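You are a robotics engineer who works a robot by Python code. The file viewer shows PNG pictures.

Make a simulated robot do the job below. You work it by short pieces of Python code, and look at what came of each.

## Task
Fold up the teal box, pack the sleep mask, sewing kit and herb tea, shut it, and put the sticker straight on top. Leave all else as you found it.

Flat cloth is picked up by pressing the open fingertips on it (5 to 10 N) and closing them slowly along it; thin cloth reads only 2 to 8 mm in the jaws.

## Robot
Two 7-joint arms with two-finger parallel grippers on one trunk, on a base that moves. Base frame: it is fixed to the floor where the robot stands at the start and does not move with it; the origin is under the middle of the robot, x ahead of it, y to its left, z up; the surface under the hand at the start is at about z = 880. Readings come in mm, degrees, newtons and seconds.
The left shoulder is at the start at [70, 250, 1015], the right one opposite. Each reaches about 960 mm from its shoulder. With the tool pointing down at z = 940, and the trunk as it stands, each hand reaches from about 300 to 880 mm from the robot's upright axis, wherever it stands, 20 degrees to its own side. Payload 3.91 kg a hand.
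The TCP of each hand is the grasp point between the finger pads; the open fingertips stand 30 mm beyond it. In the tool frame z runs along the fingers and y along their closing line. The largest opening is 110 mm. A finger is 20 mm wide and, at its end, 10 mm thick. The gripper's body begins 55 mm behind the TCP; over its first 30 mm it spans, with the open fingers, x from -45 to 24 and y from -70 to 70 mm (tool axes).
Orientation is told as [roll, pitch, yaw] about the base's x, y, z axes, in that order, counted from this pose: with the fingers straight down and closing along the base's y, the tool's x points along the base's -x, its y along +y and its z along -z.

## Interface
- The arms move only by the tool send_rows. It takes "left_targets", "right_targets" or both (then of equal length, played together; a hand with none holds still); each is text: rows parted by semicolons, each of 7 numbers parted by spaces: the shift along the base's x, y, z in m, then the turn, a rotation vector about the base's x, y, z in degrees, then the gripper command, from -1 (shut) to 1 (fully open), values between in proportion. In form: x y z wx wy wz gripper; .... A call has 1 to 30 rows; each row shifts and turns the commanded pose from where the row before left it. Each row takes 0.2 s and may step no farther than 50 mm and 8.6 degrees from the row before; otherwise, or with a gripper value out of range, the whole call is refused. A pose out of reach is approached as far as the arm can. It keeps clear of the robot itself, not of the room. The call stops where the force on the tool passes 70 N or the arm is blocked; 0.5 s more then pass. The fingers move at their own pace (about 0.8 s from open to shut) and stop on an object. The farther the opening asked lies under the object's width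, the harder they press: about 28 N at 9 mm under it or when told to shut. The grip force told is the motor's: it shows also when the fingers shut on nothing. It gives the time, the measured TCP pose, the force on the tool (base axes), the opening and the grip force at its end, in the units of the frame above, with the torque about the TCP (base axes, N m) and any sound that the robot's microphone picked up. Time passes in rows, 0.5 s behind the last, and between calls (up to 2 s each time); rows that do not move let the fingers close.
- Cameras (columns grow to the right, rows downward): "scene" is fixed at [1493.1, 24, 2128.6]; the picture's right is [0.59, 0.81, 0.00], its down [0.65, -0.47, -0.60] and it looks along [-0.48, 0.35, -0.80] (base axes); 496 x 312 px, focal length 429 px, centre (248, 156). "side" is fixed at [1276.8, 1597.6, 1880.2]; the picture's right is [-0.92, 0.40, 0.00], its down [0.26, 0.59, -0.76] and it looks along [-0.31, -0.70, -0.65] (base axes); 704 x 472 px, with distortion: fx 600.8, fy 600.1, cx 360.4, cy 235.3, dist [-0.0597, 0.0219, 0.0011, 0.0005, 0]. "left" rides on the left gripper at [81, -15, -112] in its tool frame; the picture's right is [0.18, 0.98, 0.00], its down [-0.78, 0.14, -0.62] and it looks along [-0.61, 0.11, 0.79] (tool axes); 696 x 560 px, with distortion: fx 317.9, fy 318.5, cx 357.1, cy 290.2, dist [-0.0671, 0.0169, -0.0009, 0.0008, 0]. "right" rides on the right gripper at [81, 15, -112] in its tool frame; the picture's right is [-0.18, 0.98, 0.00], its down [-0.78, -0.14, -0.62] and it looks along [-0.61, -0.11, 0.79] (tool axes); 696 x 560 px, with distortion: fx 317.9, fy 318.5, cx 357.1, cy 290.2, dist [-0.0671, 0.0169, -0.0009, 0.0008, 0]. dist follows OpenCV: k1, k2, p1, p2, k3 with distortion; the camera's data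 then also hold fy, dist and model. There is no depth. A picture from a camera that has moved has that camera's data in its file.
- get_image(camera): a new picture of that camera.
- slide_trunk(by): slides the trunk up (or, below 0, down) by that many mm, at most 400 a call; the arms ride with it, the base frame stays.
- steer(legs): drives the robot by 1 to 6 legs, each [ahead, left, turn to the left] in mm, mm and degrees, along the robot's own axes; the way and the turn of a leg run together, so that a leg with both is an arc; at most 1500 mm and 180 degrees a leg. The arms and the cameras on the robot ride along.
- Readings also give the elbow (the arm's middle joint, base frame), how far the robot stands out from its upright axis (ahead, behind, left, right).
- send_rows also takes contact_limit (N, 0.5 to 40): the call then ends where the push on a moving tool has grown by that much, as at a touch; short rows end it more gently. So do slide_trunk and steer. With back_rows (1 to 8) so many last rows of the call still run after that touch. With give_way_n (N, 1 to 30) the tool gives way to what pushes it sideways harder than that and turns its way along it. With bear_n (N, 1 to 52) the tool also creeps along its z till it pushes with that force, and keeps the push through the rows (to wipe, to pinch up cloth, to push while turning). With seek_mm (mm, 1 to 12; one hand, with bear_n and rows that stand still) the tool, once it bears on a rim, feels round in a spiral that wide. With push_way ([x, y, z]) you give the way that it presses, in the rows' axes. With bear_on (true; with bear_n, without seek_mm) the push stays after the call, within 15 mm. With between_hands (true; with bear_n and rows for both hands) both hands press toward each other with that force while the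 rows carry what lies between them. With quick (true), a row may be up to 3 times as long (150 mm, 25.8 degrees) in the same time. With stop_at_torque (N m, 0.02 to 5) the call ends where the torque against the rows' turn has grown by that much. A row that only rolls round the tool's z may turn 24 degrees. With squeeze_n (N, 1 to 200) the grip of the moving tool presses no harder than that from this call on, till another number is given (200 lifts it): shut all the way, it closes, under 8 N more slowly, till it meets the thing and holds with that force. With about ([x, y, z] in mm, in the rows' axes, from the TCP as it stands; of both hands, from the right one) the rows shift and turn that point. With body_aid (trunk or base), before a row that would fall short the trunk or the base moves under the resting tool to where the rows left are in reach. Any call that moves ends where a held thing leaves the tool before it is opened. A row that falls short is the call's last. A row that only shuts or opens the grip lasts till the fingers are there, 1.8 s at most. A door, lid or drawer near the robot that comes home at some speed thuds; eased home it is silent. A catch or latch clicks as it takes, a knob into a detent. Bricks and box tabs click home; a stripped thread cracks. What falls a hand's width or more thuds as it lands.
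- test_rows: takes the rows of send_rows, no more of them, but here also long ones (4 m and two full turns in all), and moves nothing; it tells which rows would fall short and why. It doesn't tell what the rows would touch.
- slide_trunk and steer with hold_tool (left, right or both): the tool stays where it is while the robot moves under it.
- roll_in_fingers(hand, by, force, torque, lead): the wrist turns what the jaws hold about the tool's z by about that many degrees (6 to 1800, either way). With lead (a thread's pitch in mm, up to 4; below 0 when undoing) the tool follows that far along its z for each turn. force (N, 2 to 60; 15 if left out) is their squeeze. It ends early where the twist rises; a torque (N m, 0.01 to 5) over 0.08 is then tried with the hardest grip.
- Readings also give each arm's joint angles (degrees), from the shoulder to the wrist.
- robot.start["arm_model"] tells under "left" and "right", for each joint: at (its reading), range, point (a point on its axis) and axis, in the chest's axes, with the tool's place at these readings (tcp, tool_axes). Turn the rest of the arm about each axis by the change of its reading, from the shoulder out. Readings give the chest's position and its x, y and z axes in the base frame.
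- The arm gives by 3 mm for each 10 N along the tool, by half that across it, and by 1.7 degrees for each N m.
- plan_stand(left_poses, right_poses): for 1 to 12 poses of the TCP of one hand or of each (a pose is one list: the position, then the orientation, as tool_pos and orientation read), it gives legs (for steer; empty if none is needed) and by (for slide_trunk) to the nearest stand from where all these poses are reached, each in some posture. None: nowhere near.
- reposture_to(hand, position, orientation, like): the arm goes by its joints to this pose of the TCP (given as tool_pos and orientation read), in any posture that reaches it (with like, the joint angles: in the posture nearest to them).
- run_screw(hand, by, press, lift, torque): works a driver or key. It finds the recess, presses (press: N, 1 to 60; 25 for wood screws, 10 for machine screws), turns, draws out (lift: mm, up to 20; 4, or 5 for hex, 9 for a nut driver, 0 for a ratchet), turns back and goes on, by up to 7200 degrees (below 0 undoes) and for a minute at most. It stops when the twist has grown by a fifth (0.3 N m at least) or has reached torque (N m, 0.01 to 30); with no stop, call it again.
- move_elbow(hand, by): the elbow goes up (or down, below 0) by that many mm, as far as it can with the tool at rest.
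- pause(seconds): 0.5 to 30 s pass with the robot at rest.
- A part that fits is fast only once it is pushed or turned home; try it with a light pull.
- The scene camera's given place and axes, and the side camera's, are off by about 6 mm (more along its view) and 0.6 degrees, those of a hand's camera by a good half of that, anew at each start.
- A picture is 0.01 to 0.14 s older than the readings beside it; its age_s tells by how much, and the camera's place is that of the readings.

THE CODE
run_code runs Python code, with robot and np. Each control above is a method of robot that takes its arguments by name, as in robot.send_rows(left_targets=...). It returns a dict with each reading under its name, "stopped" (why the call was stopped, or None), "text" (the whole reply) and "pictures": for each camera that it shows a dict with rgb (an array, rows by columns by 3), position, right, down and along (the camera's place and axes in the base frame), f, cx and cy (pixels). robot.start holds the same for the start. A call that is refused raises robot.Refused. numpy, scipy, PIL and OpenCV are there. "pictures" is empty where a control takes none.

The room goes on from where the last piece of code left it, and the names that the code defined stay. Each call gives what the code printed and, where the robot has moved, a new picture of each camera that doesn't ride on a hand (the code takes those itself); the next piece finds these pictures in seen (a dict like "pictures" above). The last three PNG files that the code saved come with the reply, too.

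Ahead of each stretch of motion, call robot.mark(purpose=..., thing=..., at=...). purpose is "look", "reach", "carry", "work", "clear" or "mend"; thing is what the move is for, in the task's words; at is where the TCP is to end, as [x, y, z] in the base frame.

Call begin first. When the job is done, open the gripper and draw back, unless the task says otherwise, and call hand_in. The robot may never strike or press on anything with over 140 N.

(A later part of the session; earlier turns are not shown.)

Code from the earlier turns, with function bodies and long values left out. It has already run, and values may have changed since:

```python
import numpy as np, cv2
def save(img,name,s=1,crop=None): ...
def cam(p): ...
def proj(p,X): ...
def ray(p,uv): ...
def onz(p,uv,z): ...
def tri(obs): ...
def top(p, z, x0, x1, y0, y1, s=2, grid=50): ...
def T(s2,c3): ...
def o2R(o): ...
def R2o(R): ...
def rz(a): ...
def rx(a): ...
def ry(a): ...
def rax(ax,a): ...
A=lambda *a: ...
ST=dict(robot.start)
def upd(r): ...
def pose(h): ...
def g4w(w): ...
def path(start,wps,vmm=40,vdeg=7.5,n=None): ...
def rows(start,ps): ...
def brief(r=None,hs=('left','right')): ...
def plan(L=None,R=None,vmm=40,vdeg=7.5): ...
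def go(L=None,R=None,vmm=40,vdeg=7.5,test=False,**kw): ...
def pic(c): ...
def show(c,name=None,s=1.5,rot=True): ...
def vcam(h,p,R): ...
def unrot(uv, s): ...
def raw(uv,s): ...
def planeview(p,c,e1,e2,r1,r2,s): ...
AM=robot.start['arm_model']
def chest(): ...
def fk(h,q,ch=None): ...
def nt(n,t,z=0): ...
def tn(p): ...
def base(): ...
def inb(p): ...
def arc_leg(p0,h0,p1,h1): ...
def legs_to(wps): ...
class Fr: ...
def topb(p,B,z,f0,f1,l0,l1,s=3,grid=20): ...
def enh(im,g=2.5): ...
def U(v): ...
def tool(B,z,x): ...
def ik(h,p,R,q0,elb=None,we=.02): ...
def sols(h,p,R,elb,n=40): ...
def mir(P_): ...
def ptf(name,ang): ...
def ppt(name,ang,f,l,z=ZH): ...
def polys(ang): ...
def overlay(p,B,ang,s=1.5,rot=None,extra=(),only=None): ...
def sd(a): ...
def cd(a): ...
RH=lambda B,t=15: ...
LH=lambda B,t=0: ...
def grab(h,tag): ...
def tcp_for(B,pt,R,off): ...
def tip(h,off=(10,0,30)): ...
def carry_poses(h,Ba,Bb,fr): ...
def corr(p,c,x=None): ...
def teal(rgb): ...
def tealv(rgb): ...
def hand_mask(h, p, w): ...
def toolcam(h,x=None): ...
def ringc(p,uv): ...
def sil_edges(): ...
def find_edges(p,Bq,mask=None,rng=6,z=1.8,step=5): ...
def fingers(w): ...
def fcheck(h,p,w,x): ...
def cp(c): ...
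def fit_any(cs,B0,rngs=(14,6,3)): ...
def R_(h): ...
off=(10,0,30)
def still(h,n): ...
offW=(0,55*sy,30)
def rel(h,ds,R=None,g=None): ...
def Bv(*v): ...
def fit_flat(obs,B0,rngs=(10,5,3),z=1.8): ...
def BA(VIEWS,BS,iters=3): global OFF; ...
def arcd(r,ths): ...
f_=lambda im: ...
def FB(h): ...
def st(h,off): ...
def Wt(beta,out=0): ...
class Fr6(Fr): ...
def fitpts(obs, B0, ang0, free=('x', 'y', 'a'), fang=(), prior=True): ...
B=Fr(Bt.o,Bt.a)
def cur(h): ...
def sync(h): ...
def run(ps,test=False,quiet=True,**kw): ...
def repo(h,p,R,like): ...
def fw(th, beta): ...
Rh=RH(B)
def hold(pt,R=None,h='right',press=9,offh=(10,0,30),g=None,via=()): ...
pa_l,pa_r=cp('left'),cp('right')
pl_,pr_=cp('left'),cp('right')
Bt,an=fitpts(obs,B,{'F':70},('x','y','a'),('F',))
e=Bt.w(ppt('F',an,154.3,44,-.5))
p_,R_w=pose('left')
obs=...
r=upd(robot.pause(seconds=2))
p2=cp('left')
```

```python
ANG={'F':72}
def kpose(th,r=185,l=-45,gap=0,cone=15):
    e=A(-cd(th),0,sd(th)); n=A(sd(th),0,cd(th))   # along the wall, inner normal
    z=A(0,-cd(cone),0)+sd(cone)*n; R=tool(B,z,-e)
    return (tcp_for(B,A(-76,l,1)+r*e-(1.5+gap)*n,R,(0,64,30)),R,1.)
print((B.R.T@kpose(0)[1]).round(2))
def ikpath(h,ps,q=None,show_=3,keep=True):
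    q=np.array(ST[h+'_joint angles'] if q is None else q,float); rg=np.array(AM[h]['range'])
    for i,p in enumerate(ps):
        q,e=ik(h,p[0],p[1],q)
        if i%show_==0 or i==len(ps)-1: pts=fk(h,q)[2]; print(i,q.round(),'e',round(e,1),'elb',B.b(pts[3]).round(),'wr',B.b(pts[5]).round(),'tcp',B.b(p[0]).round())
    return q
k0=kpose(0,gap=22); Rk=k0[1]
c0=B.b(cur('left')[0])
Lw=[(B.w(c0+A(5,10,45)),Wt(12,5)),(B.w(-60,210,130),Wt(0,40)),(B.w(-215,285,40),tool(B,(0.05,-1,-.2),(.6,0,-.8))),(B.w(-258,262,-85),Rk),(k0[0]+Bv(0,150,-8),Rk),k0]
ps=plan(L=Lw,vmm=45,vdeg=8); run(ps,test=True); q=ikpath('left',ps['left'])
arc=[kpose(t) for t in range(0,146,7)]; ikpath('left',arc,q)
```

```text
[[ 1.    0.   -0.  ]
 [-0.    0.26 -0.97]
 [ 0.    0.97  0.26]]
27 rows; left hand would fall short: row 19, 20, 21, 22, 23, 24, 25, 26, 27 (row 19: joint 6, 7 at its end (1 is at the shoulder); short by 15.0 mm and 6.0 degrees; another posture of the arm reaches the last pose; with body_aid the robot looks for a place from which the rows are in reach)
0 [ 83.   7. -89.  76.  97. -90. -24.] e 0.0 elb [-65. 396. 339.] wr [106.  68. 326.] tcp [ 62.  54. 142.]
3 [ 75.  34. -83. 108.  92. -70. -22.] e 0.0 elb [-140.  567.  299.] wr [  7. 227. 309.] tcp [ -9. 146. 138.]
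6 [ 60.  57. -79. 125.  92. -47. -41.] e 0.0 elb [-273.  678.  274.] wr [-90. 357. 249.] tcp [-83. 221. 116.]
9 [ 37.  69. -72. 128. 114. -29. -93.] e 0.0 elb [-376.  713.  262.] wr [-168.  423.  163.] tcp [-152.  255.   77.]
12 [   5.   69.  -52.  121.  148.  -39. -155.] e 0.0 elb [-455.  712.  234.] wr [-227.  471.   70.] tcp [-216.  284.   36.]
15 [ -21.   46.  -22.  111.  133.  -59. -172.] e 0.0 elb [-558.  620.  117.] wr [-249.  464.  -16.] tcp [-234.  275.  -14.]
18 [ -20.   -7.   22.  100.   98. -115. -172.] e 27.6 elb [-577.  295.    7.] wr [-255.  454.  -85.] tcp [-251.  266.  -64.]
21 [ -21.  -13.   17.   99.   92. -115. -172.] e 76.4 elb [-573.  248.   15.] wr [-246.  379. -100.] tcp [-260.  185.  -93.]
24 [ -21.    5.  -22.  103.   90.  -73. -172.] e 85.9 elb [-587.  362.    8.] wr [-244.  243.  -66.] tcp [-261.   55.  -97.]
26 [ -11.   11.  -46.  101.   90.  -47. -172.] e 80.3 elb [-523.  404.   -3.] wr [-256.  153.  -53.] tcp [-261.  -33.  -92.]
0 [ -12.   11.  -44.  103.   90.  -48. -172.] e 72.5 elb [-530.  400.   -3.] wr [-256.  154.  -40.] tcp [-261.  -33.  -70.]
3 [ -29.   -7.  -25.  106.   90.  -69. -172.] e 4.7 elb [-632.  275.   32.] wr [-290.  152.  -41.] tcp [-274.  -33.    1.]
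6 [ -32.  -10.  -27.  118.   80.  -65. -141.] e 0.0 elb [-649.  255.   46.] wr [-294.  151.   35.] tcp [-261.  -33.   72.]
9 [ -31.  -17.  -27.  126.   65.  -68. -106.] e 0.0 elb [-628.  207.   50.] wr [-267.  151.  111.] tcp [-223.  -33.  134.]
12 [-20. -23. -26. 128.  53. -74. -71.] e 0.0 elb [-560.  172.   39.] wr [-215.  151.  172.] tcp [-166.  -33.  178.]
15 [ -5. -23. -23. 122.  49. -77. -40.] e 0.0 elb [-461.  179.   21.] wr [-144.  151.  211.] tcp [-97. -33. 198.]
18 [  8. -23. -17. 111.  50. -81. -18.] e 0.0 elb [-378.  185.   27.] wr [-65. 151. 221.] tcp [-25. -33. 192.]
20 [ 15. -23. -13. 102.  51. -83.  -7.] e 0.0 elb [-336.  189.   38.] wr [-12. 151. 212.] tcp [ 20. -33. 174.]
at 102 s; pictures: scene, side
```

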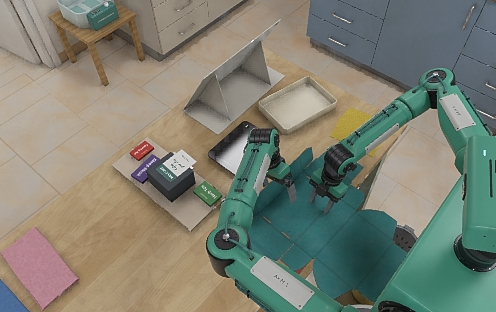

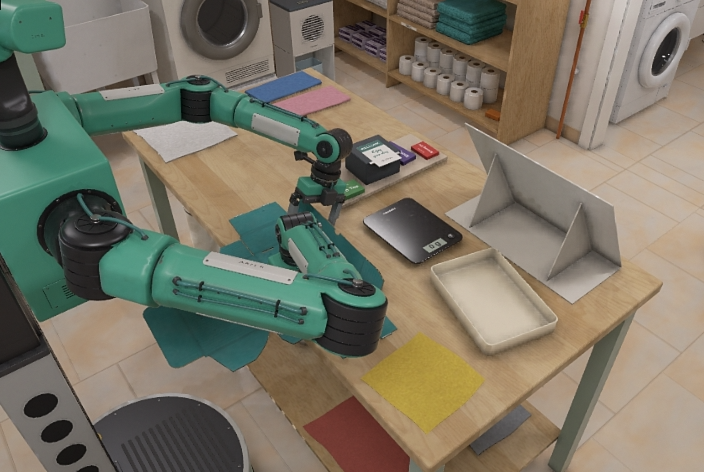

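```python
def kpose(th,r=185,l=-45,gap=0,cone=15):
    e=A(-cd(th),0,sd(th)); n=A(sd(th),0,cd(th))
    z=A(0,-cd(cone),0)+sd(cone)*n; R=tool(B,z,e)
    return (tcp_for(B,A(-76,l,1)+r*e-(1.5+gap)*n,R,(0,-64,30)),R,1.)
k0=kpose(0,gap=22); Rk=k0[1]; print((B.R.T@Rk).round(2),B.b(k0[0]))
Lw=[(B.w(c0+A(5,10,45)),Wt(12,5)),(B.w(-70,215,130),tool(B,(0,-.64,-.77),(-.7,.55,-.45))),(B.w(-225,270,35),tool(B,(0.05,-1,-.25),(-1,0,-.1))),(B.w(-258,235,-80),Rk),(k0[0]+Bv(0,150,-4),Rk),k0]
ps=plan(L=Lw,vmm=45,vdeg=8); run(ps,test=True); q=ikpath('left',ps['left'])
arc=[kpose(t) for t in range(0,146,7)]; ikpath('left',arc,q)
run({'left':ps['left']+arc},test=True)
```

```text
[[-1.   -0.   -0.  ]
 [ 0.   -0.26 -0.97]
 [ 0.   -0.97  0.26]] [-261.          -32.5866441   -92.08382424]
25 rows; every row is in reach
0 [ 83.   7. -89.  76.  97. -90. -24.] e 0.0 elb [-65. 396. 339.] wr [106.  68. 326.] tcp [ 62.  54. 142.]
3 [ 78.  26. -84.  99.  97. -77.  -5.] e 0.0 elb [-110.  523.  311.] wr [ 43. 185. 317.] tcp [  9. 121. 142.]
6 [ 69.  46. -81. 117.  93. -61.   9.] e 0.0 elb [-201.  631.  287.] wr [-37. 299. 288.] tcp [-49. 190. 133.]
9 [ 57.  60. -80. 126. 100. -44.  10.] e 0.0 elb [-297.  690.  273.] wr [-107.  375.  226.] tcp [-113.  230.  104.]
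12 [ 37.  69. -76. 126. 125. -32. -10.] e 0.0 elb [-379.  714.  262.] wr [-178.  427.  141.] tcp [-180.  254.   63.]
15 [ 11.  66. -65. 117. 156. -38. -42.] e 0.0 elb [-437.  702.  214.] wr [-239.  450.   28.] tcp [-233.  261.    6.]
18 [  3.  47. -63.  93. 164. -64. -55.] e 0.0 elb [-452.  625.  104.] wr [-258.  413. -130.] tcp [-258.  229.  -81.]
21 [  5.  33. -67.  91. 159. -53. -54.] e 0.0 elb [-435.  549.   45.] wr [-261.  282. -145.] tcp [-261.   99.  -96.]
24 [  7.  19. -72.  85. 156. -44. -54.] e 0.0 elb [-413.  455.    6.] wr [-261.  151. -141.] tcp [-261.  -33.  -92.]
0 [  7.  20. -72.  89. 155. -40. -52.] e 0.0 elb [-411.  465.    9.] wr [-261.  151. -119.] tcp [-261.  -33.  -70.]
3 [  8.  25. -76. 105. 163. -25. -36.] e 0.0 elb [-411.  496.   20.] wr [-292.  151.  -45.] tcp [-274.  -33.    1.]
6 [ 11.  26. -76. 118. 164.  -8. -14.] e 0.0 elb [-394.  508.   28.] wr [-294.  151.   35.] tcp [-261.  -33.   72.]
9 [ 22.  26. -79. 126. 164.   8.  16.] e 0.0 elb [-328.  511.   49.] wr [-267.  151.  111.] tcp [-223.  -33.  134.]
12 [ 42.  26. -85. 128. 164.  19.  54.] e 0.0 elb [-221.  517.  117.] wr [-215.  151.  172.] tcp [-166.  -33.  178.]
15 [ 63.  26. -93. 122. 164.  18.  93.] e 0.0 elb [-142.  521.  220.] wr [-144.  151.  211.] tcp [-97. -33. 198.]
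18 [ 74.  25. -98. 111. 164.   8. 123.] e 0.0 elb [-112.  513.  282.] wr [-65. 151. 221.] tcp [-25. -33. 192.]
20 [ 76.  23. -99. 102. 164.  -2. 138.] e 0.0 elb [-104.  501.  291.] wr [-12. 151. 212.] tcp [ 20. -33. 174.]
46 rows; left hand would fall short: row 20, 21, 22, 23 (row 20: the arm would meet the other arm; short by 11.0 mm and 3.0 degrees; the last pose is in reach with the trunk moved by -50.0 mm; with body_aid the robot looks for a place from which the rows are in reach)
at 102 s; pictures: scene, side
```

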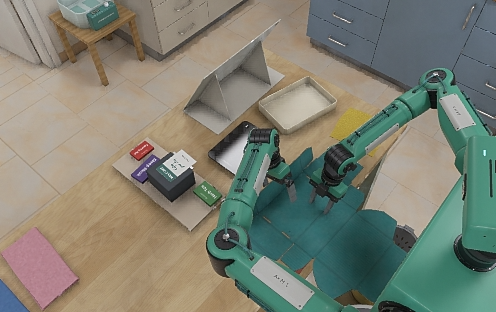

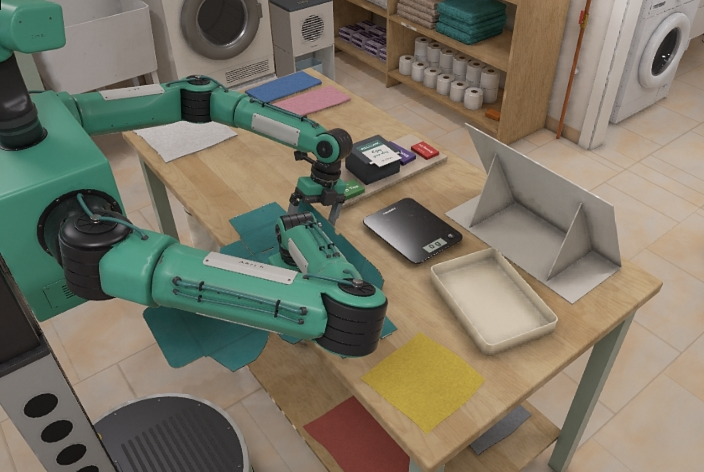

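```python
Rh40=RH(B,40)
cR=B.b(tip('right'))
Rr=[(tcp_for(B,(cR[0],cR[1],12),Rh,off),Rh),(tcp_for(B,(-15,-150,14),RH(B,36),off),RH(B,36)),(tcp_for(B,(30,-176,11),Rh40,off),Rh40),(tcp_for(B,(30,-176,5),Rh40,off),Rh40)]
pr=path(cur('right'),Rr,22,5); p_,R_1,g1=pr[-1]; pr+=[(p_-A(0,0,d),R_1,g1) for d in(2,4,6,8,9.5)]
pl=ps['left']; n=len(pl); print(len(pr),n); pr+=[pr[-1]]*(n-len(pr))
run({'left':pl,'right':pr},test=True)
robot.mark(purpose='reach',thing='back wall and lid of the teal box (right hand holds the side wall)',at=list(k0[0]))
run({'left':pl[:18],'right':pr[:18]}); brief(); print(B.b(ST['left_elbow'])); st('right',off)
pl_,pr_=cp('left'),cp('right')
save(overlay(pl_,B,ANG),'l.png');save(overlay(pr_,B,ANG),'r.png')
```

```text
14 25
25 rows; every row is in reach
t 105.6 stopped: None
  left [1283.1, 385.6, 824.8] [-98.6, -1.3, -168.9] F [0.7, 0.0, -0.1] M [-0.01, -0.01, 0.0] w 110.1 0.0 elb [1583.1, 38.8, 993.5] q [-4.6, 49.8, -50.2, 101.2, 153.2, -58.7, -44.5]
  right [926.3, 759.1, 912.3] [-0.2, -40.4, -79.3] F [0.4, 2.4, 17.9] M [-0.11, -0.18, 0.06] w 50.4 0.0 elb [1140.7, 1123.1, 1205.7] q [68.6, 67.6, -94.6, 99.5, 119.9, -48.5, -75.6]
  > left joints allow a turn about the tool's z of: [160.0, -220.0]
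  > right joints allow a turn about the tool's z of: [270.0, -100.0]
  > stops so far: 1, the hardest at 88 N
[-483.08465308  639.24837227  113.5       ]
right tip [  30.5 -177.5    3. ] F [-0.8 -2.3 17.9] w 50.4 None
at 106 s; pictures: scene, side, l.png, r.png
```

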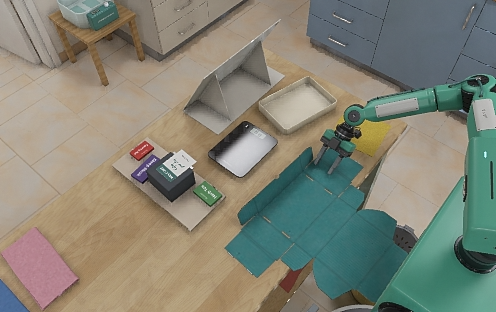

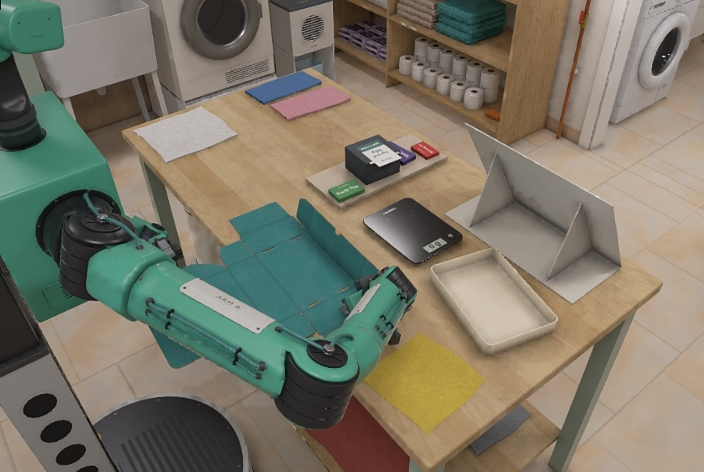

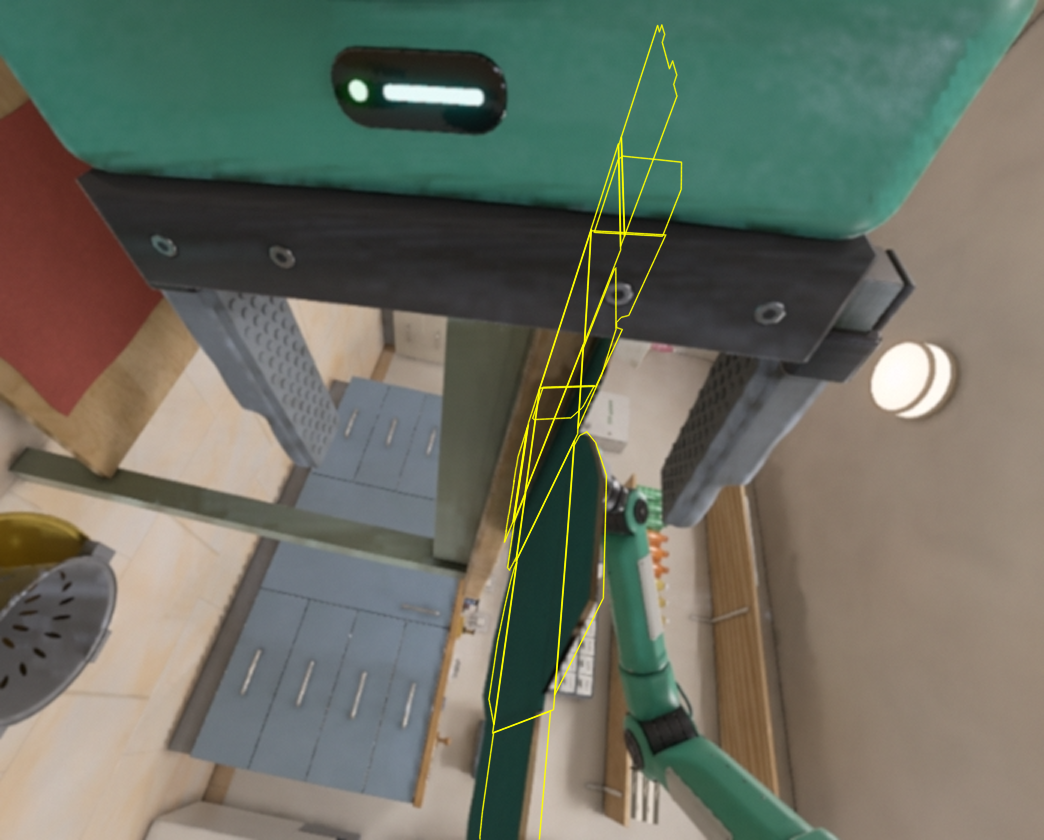

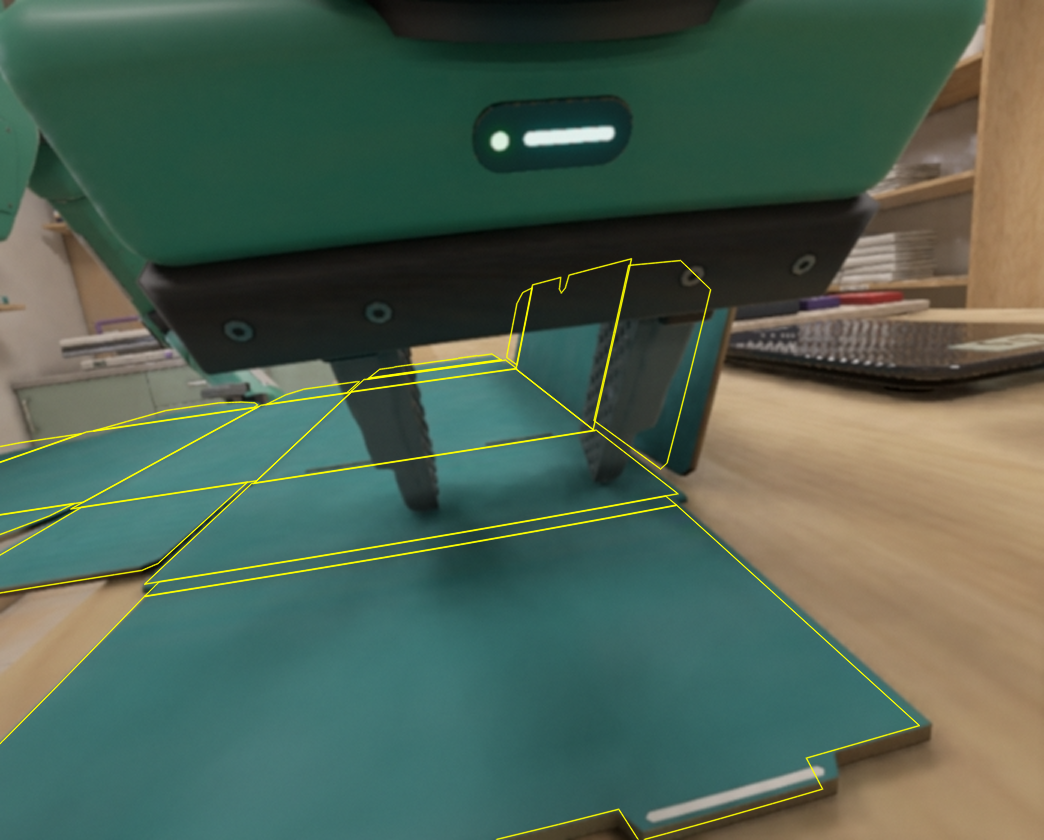

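```python
run({'left':pl[18:],'right':rel('right',[Bv(0,0,-1)]*2+[Bv(0,0,0)]*(len(pl)-20))}); print(B.b(ST['left_elbow']),ST['left_joint angles']); st('right',off)
arc=[kpose(t) for t in(-2,3,9,16,23,30,37,44,51,58,65,72,79,86,93,100,107,114,120,125,128)]
r=run({'left':arc},test=True)
if 'every row' in r['text']:
    robot.mark(purpose='work',thing='back wall of the teal box (crease it)',at=list(kpose(140)[0]))
    run({'left':arc[:11]}); print(B.b(ST['left_elbow']),ST['left_joint angles']); st('left',(0,-64,30)); st('right',off)
pl_,pr_=cp('left'),cp('right')
save(overlay(pl_,B,{'F':72,'K':65}),'l.png');save(overlay(pr_,B,{'F':72,'K':65}),'r.png')
```

```text
[-478.34383845  418.22908651   -9.6       ] [-4.0, 13.1, -54.9, 84.9, 132.8, -50.5, -39.3]
right tip [  30.5 -177.4    2.8] F [-2.  -2.1 24.2] w 50.4 None
21 rows; every row is in reach
[-295.60260308  514.95142568   63.8       ] [28.2, 26.7, -83.8, 126.6, 146.7, 11.6, 39.0]
left tip [-156.1  -45.3  166.5] F [-0.6  0.1 -1.5] w 109.7 None
right tip [  30.5 -177.4    2.8] F [-0.8 -0.3 23.8] w 50.4 None
at 110 s; pictures: scene, side, l.png, r.png
```

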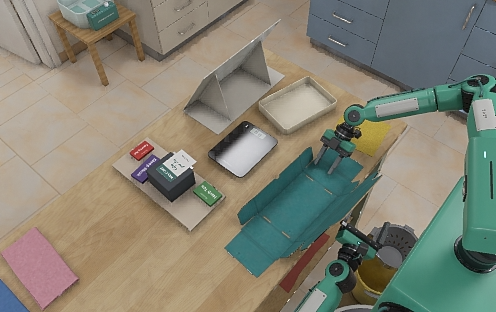

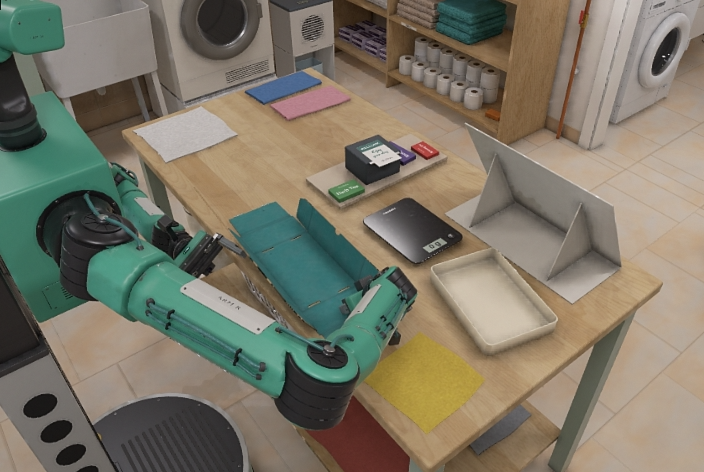

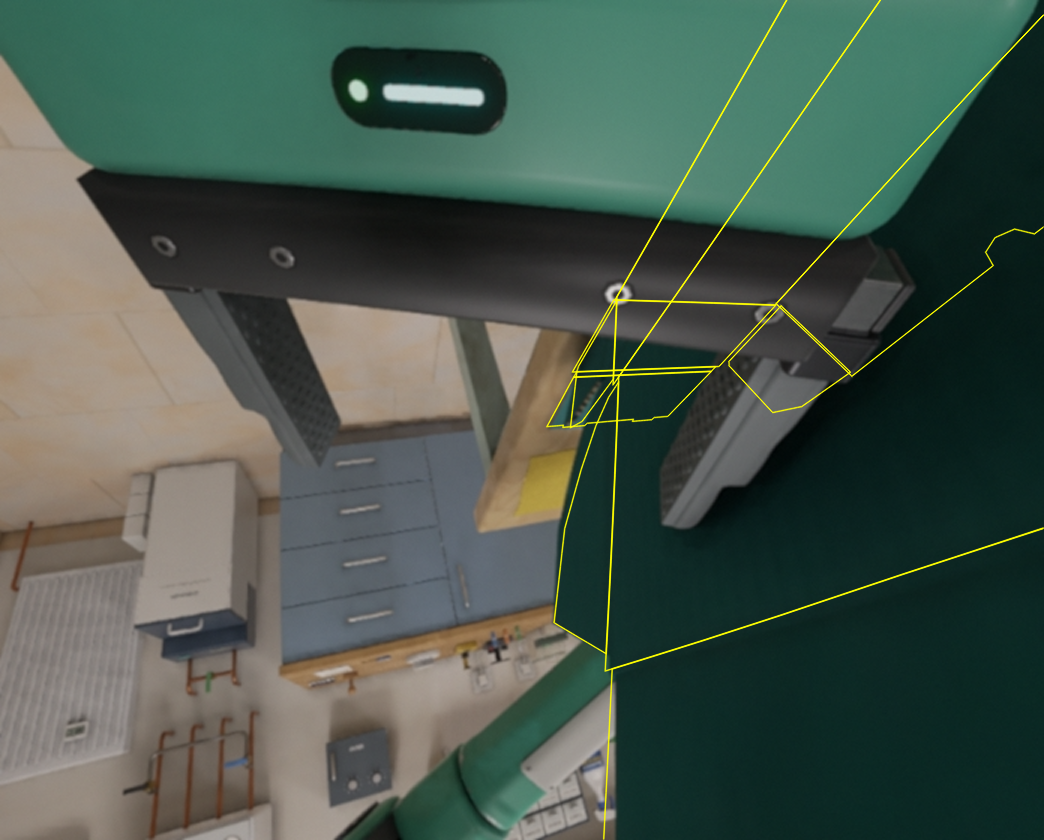

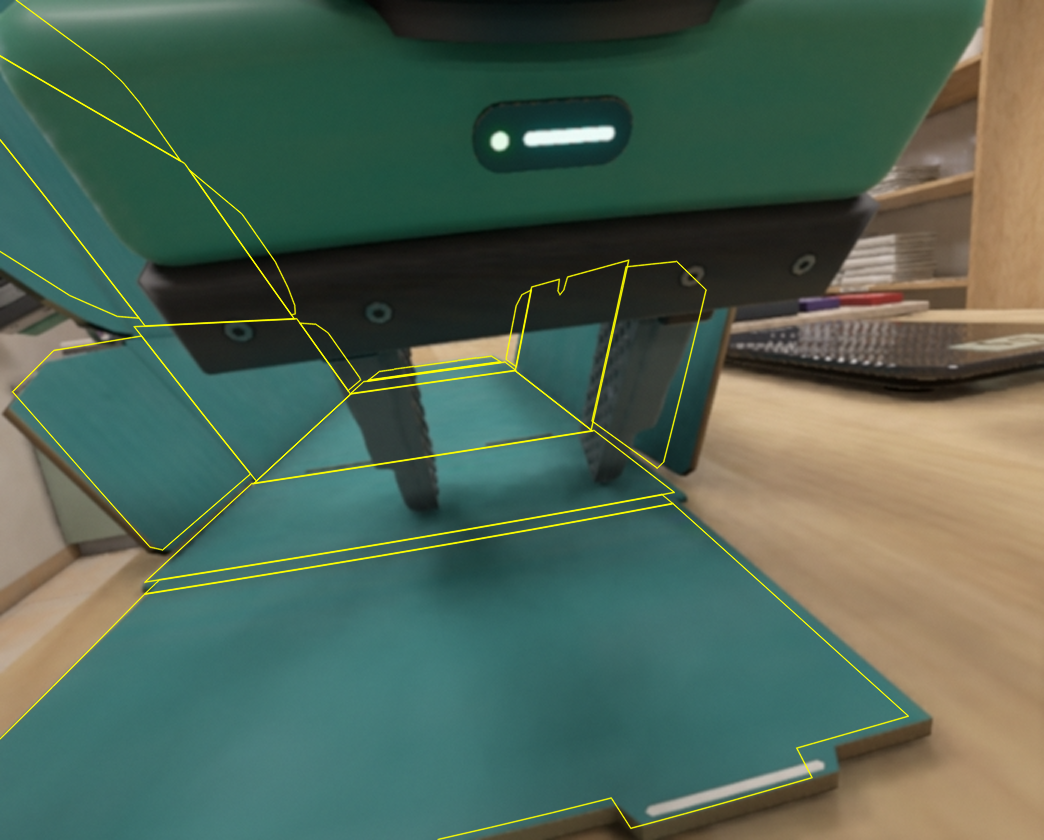

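```python
run({'left':arc[11:]+[kpose(132),kpose(134)]}); print(B.b(ST['left_elbow']),ST['left_joint angles']); st('left',(0,-64,30)); st('right',off)
pl_,pr_=cp('left'),cp('right')
save(overlay(pl_,B,{'F':72,'K':131,'lid':6}),'l.png');save(overlay(pr_,B,{'F':72,'K':131,'lid':6}),'r.png')
```

```text
[-105.55659913  506.34698595  294.3       ] [76.1, 23.7, -99.3, 106.5, 165.0, 2.8, 131.7]
left tip [ 51.3 -45.3 136.9] F [-0.4  0.1 -0.4] w 109.8 None
right tip [  30.5 -177.4    2.8] F [-1.6 -0.7 22.8] w 50.4 None
at 113 s; pictures: scene, side, l.png, r.png
```

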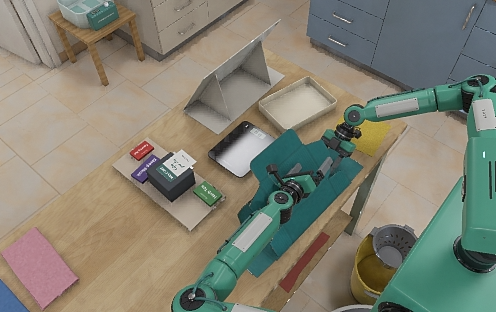

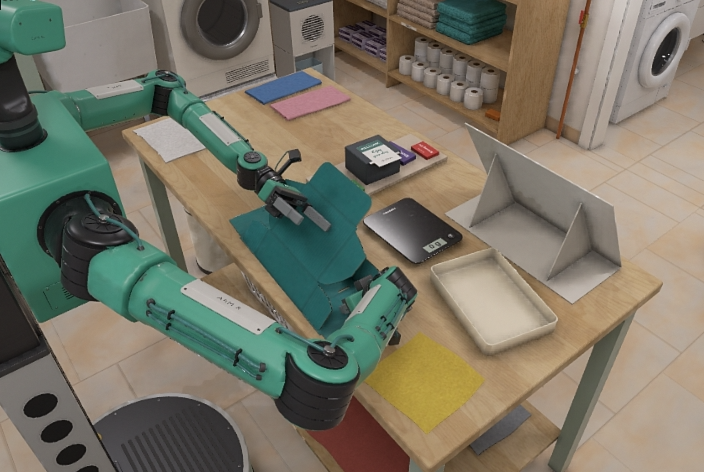

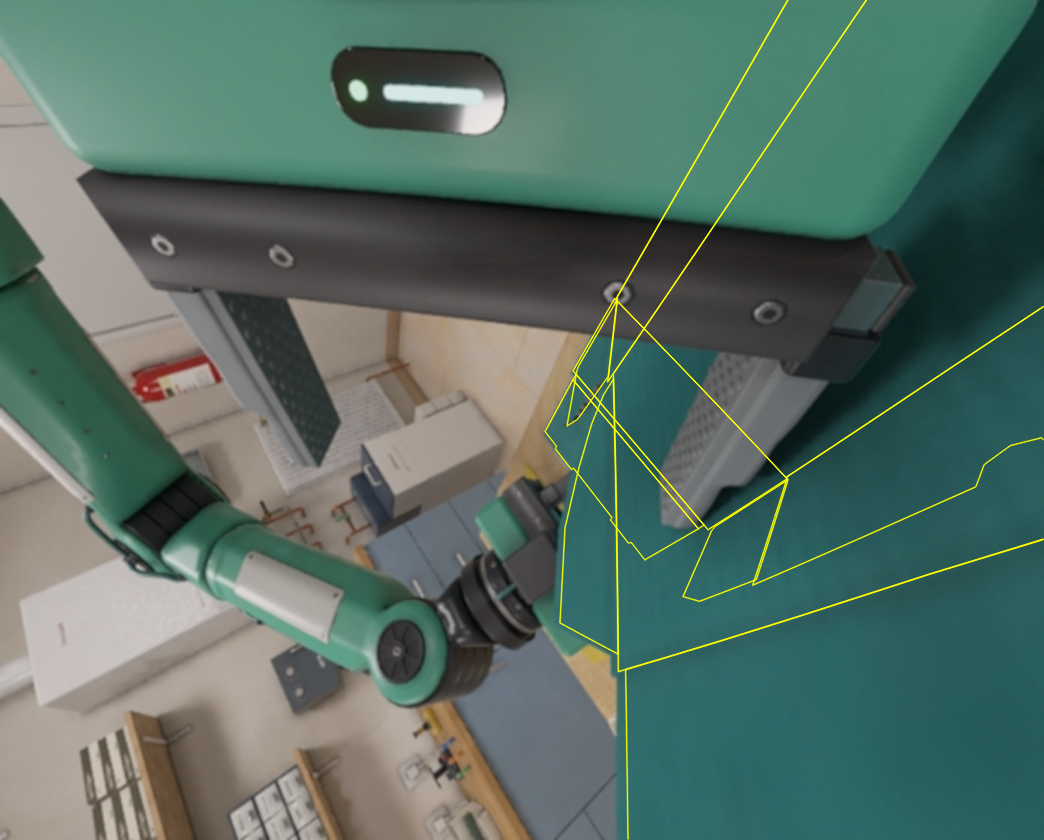

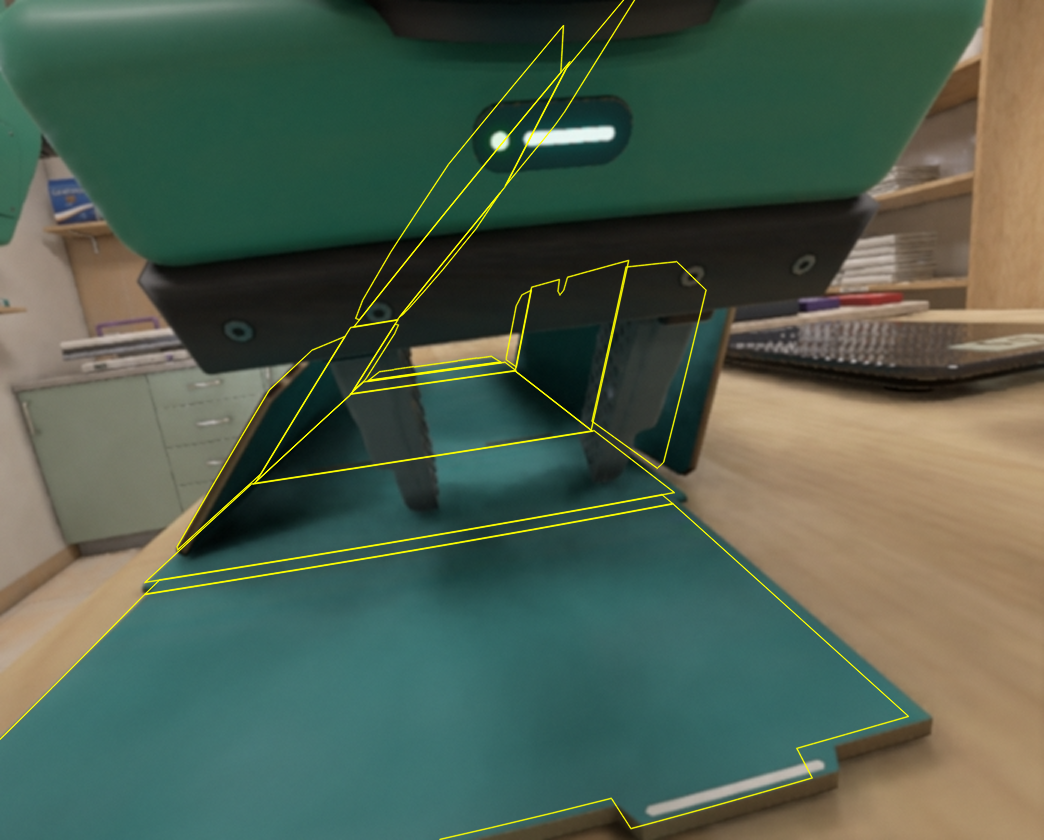

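```python
run({'left':[kpose(t) for t in(138,141,143,143)]}); st('left',(0,-64,30))
pa_r=cp('right'); pa_s=cp('side')
run({'left':[kpose(t) for t in(139,132,124,116,108,100,92,84,76,68,61,56)]}); st('left',(0,-64,30)); print(B.b(ST['left_elbow']))
pl_,pr_=cp('left'),cp('right')
save(overlay(pa_r,B,{'F':72,'K':139,'lid':7}),'a.png');save(overlay(pl_,B,{'F':72,'K':65}),'l.png');save(overlay(pr_,B,{'F':72,'K':65}),'r.png')
```

```text
left tip [ 71.7 -44.1 113.2] F [-1.3 -0.1  2.9] w 109.6 None
left tip [-180.6  -43.9  152.9] F [ 0.3  0.6 -0.1] w 109.8 None
[-129.54628481  473.18458282  195.4       ]
at 116 s; pictures: scene, side, a.png, l.png, r.png
```

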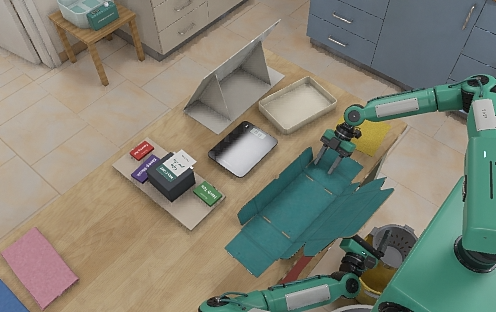

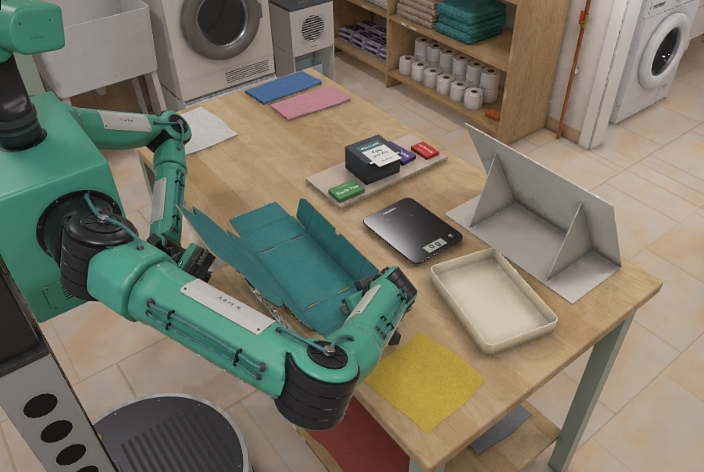

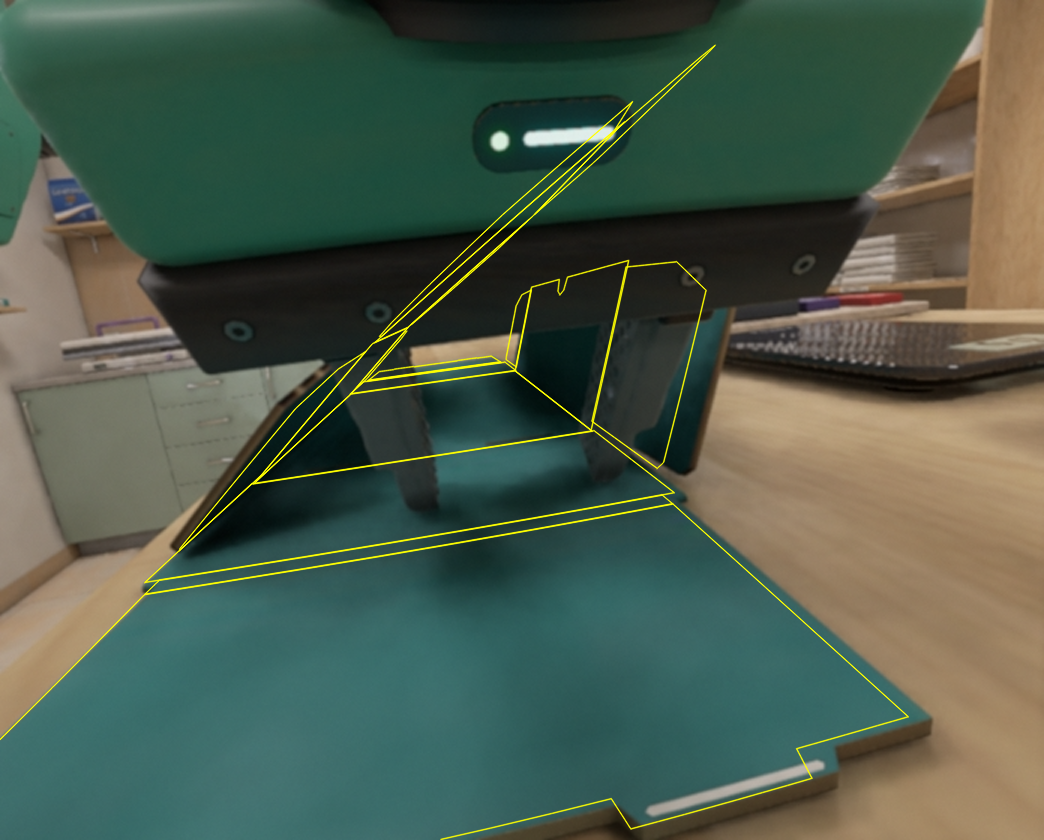

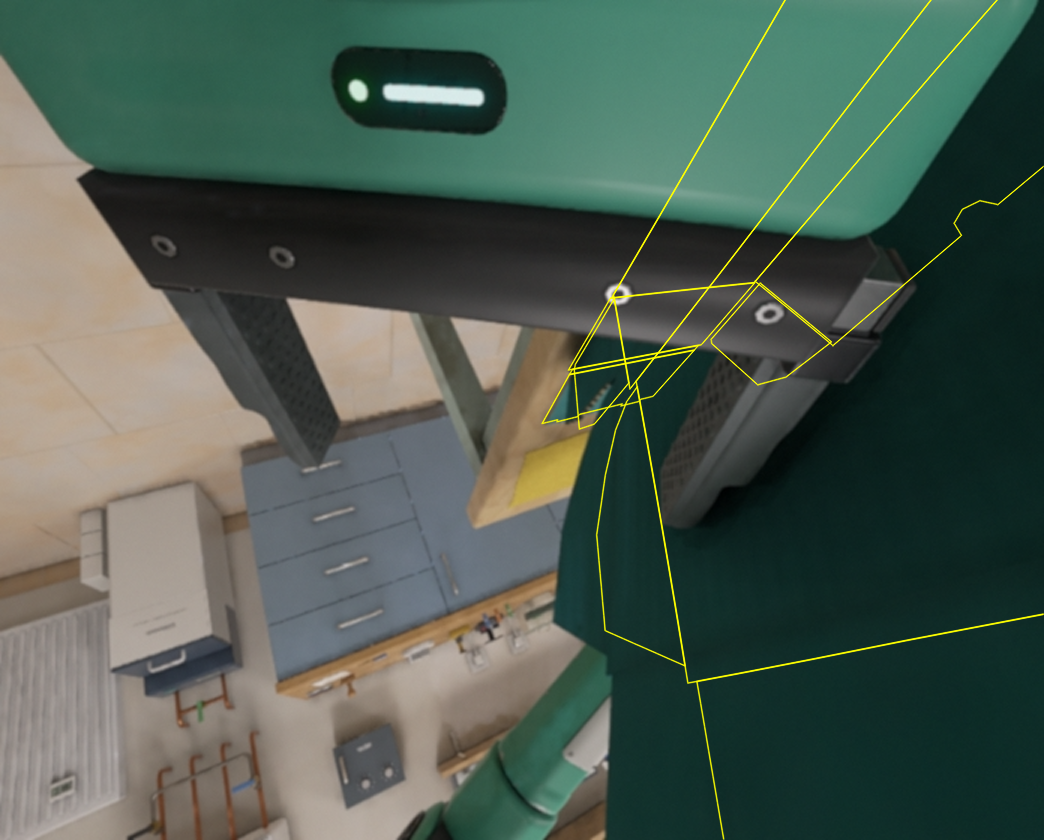

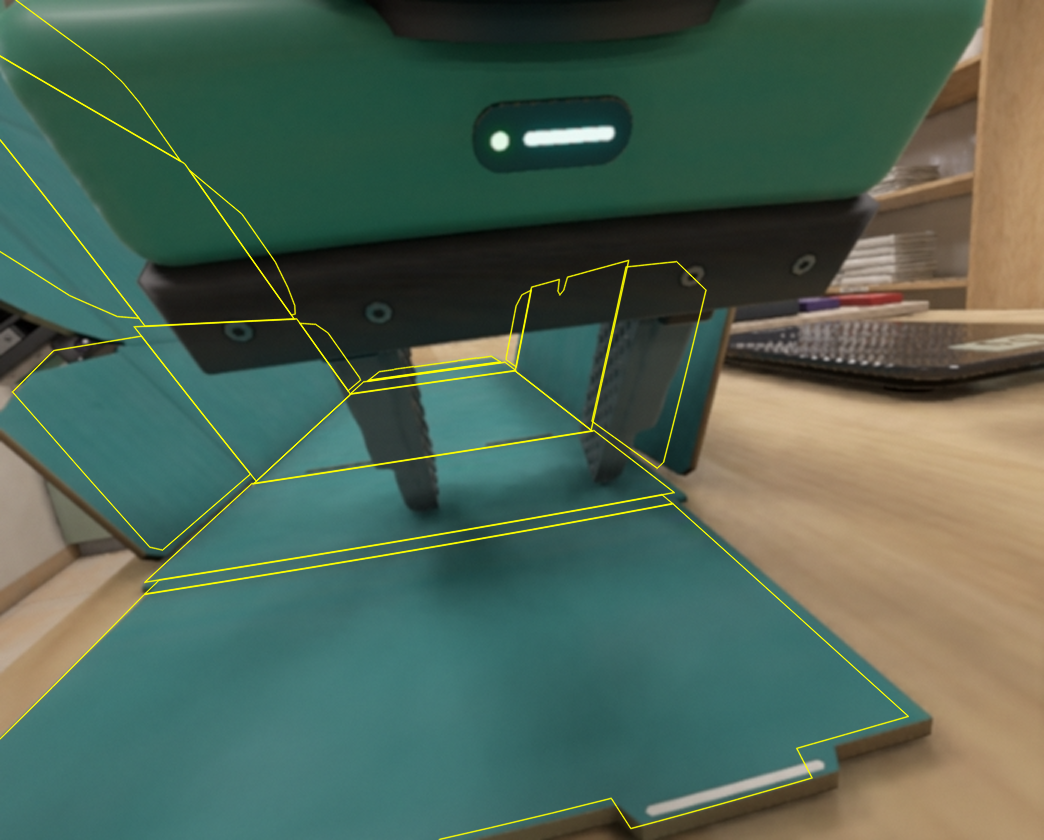

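```python
def side_tool(sg,tilt=65,yaw=0):
    # hand comes from side sg (+1 left), camera up; yaw>0 points it ahead (+f)
    z=A(sd(tilt)*sd(yaw),-sg*sd(tilt)*cd(yaw),-cd(tilt)); return tool(B,z,(0,0,1))
def fpose(R,which,pt,w,dy=0):
    # which=+1: the finger on the +f side; pt = middle of its pad's tip edge; dy = offset toward its back
    s=which*np.sign((B.R.T@R)[0,1]); return (tcp_for(B,pt,R,(0,s*(w/2+dy),30)),R,g4w(w))
Re=side_tool(1,65,12)
e0=fpose(Re,1,(-148,168,47),100)
Lw=[kpose(46),kpose(42,l=60),kpose(42,r=165,l=185),e0]
ps=plan(L=Lw,vmm=40); r=run(ps,test=True)
robot.mark(purpose='reach',thing='rear left ear of the teal box',at=list(e0[0]))
if 'every row' in r['text']: run(ps)
brief(); print(B.b(ST['left_elbow']))
pl_,pr_=cp('left'),cp('right')
save(overlay(pl_,B,{'F':72,'K':55}),'l.png');save(overlay(pr_,B,{'F':72,'K':55}),'r.png')
```

```text
15 rows; every row is in reach
t 120.9 stopped: None
  left [1222.2, 434.7, 938.6] [0.1, 65.2, -67.6] F [-0.7, 0.3, -0.4] M [0.0, 0.02, 0.0] w 100.2 0.1 elb [1351.7, -40.8, 1198.1] q [77.3, 54.9, -130.6, 135.6, 128.2, 12.3, 102.0]
  right [926.2, 759.1, 912.2] [-0.1, -40.5, -79.4] F [1.9, 1.9, 22.1] M [-0.16, -0.26, 0.03] w 50.4 0.1 elb [1143.9, 1122.6, 1202.4] q [68.7, 67.7, -94.5, 99.7, 120.1, -48.6, -75.6]
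  > left joints allow a turn about the tool's z of: [290.0, -100.0]
  > stops so far: 1, the hardest at 88 N
[-241.01016274  675.05425345  318.1       ]
at 121 s; pictures: scene, side, l.png, r.png
```

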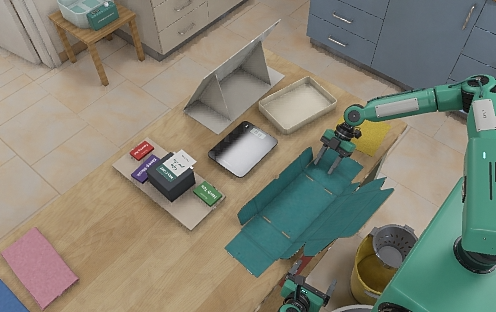

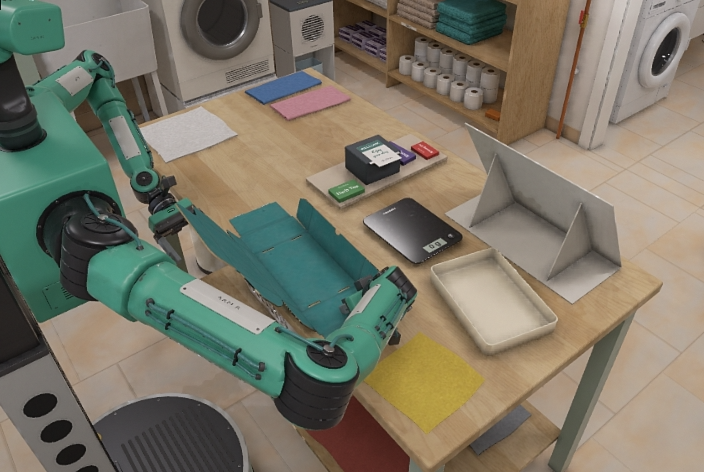

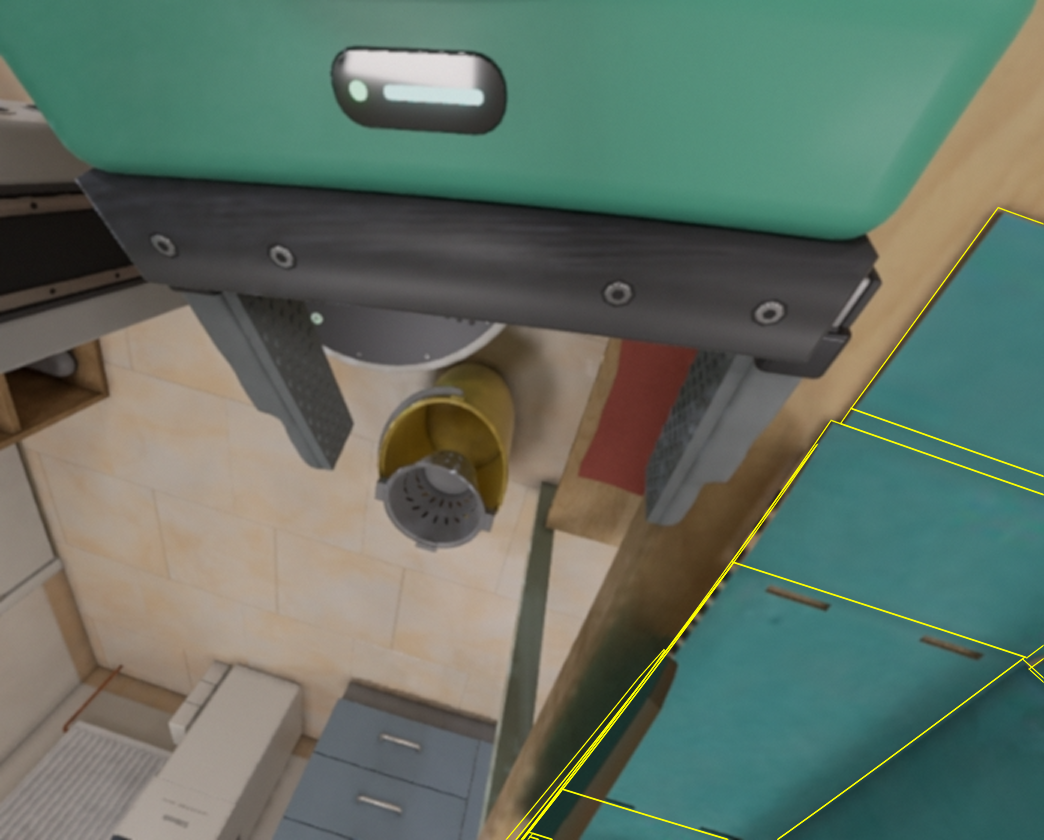

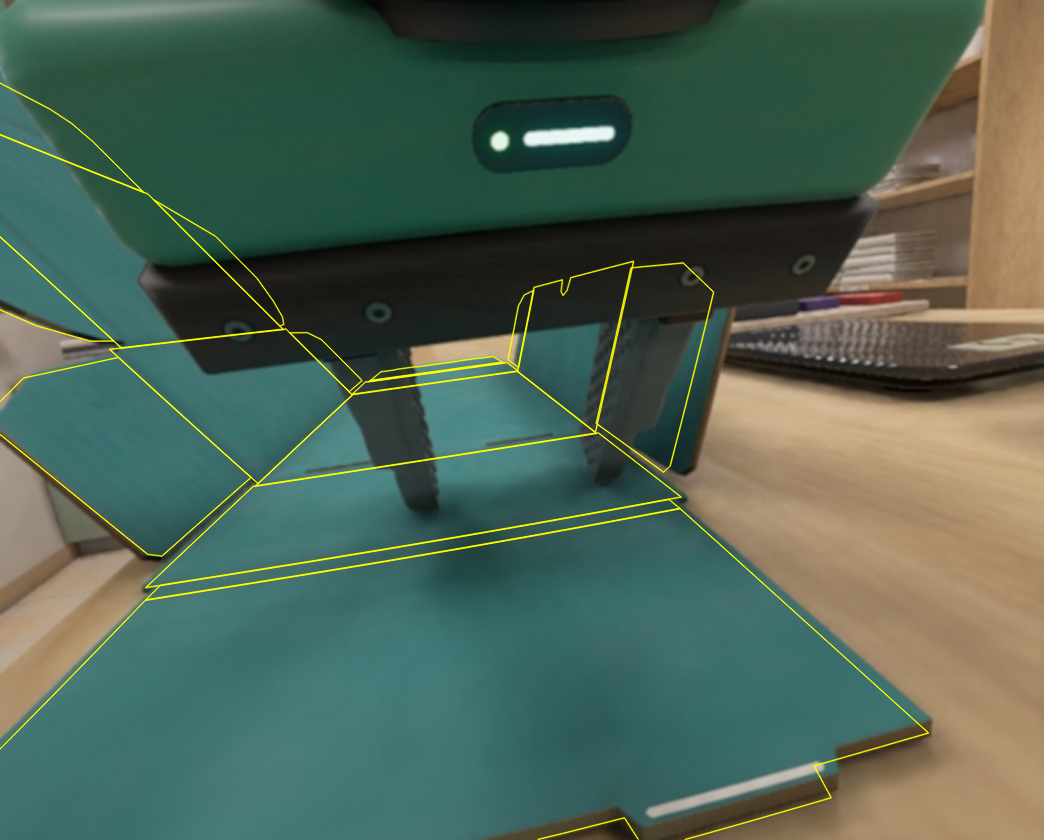

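```python
ANG={'F':72,'K':55}
def E(which,pt,w,yaw=0,sg=1,tilt=65): return fpose(side_tool(sg,tilt,yaw),which,pt,w)
Lw=[E(1,(-122,165,44),100,12),E(1,(-100,165,44),100,12),E(1,(-80,162,46),100,12),E(1,(-62,153,49),100,9),E(1,(-50,138,52),100,5),E(1,(-45,120,52),100,2),E(1,(-42,98,50),100,0)]
robot.mark(purpose='work',thing='rear left ear of the teal box (crease it)',at=list(E(1,(-73,65,38),6)[0]))
go(L=Lw,vmm=14); st('left',(0,0,30)); print(B.b(ST['left_elbow']))
pl_,pr_=cp('left'),cp('right')
an={'F':72,'K':62,'eKL':108}
save(overlay(pl_,B,an),'l.png');save(overlay(pr_,B,an),'r.png')
```

```text
left tip [-92.6  97.4  50.3] F [0.3 0.7 0.6] w 100.2 None
[-191.87240025  626.00927106  280.3       ]
at 124 s; pictures: scene, side, l.png, r.png
```

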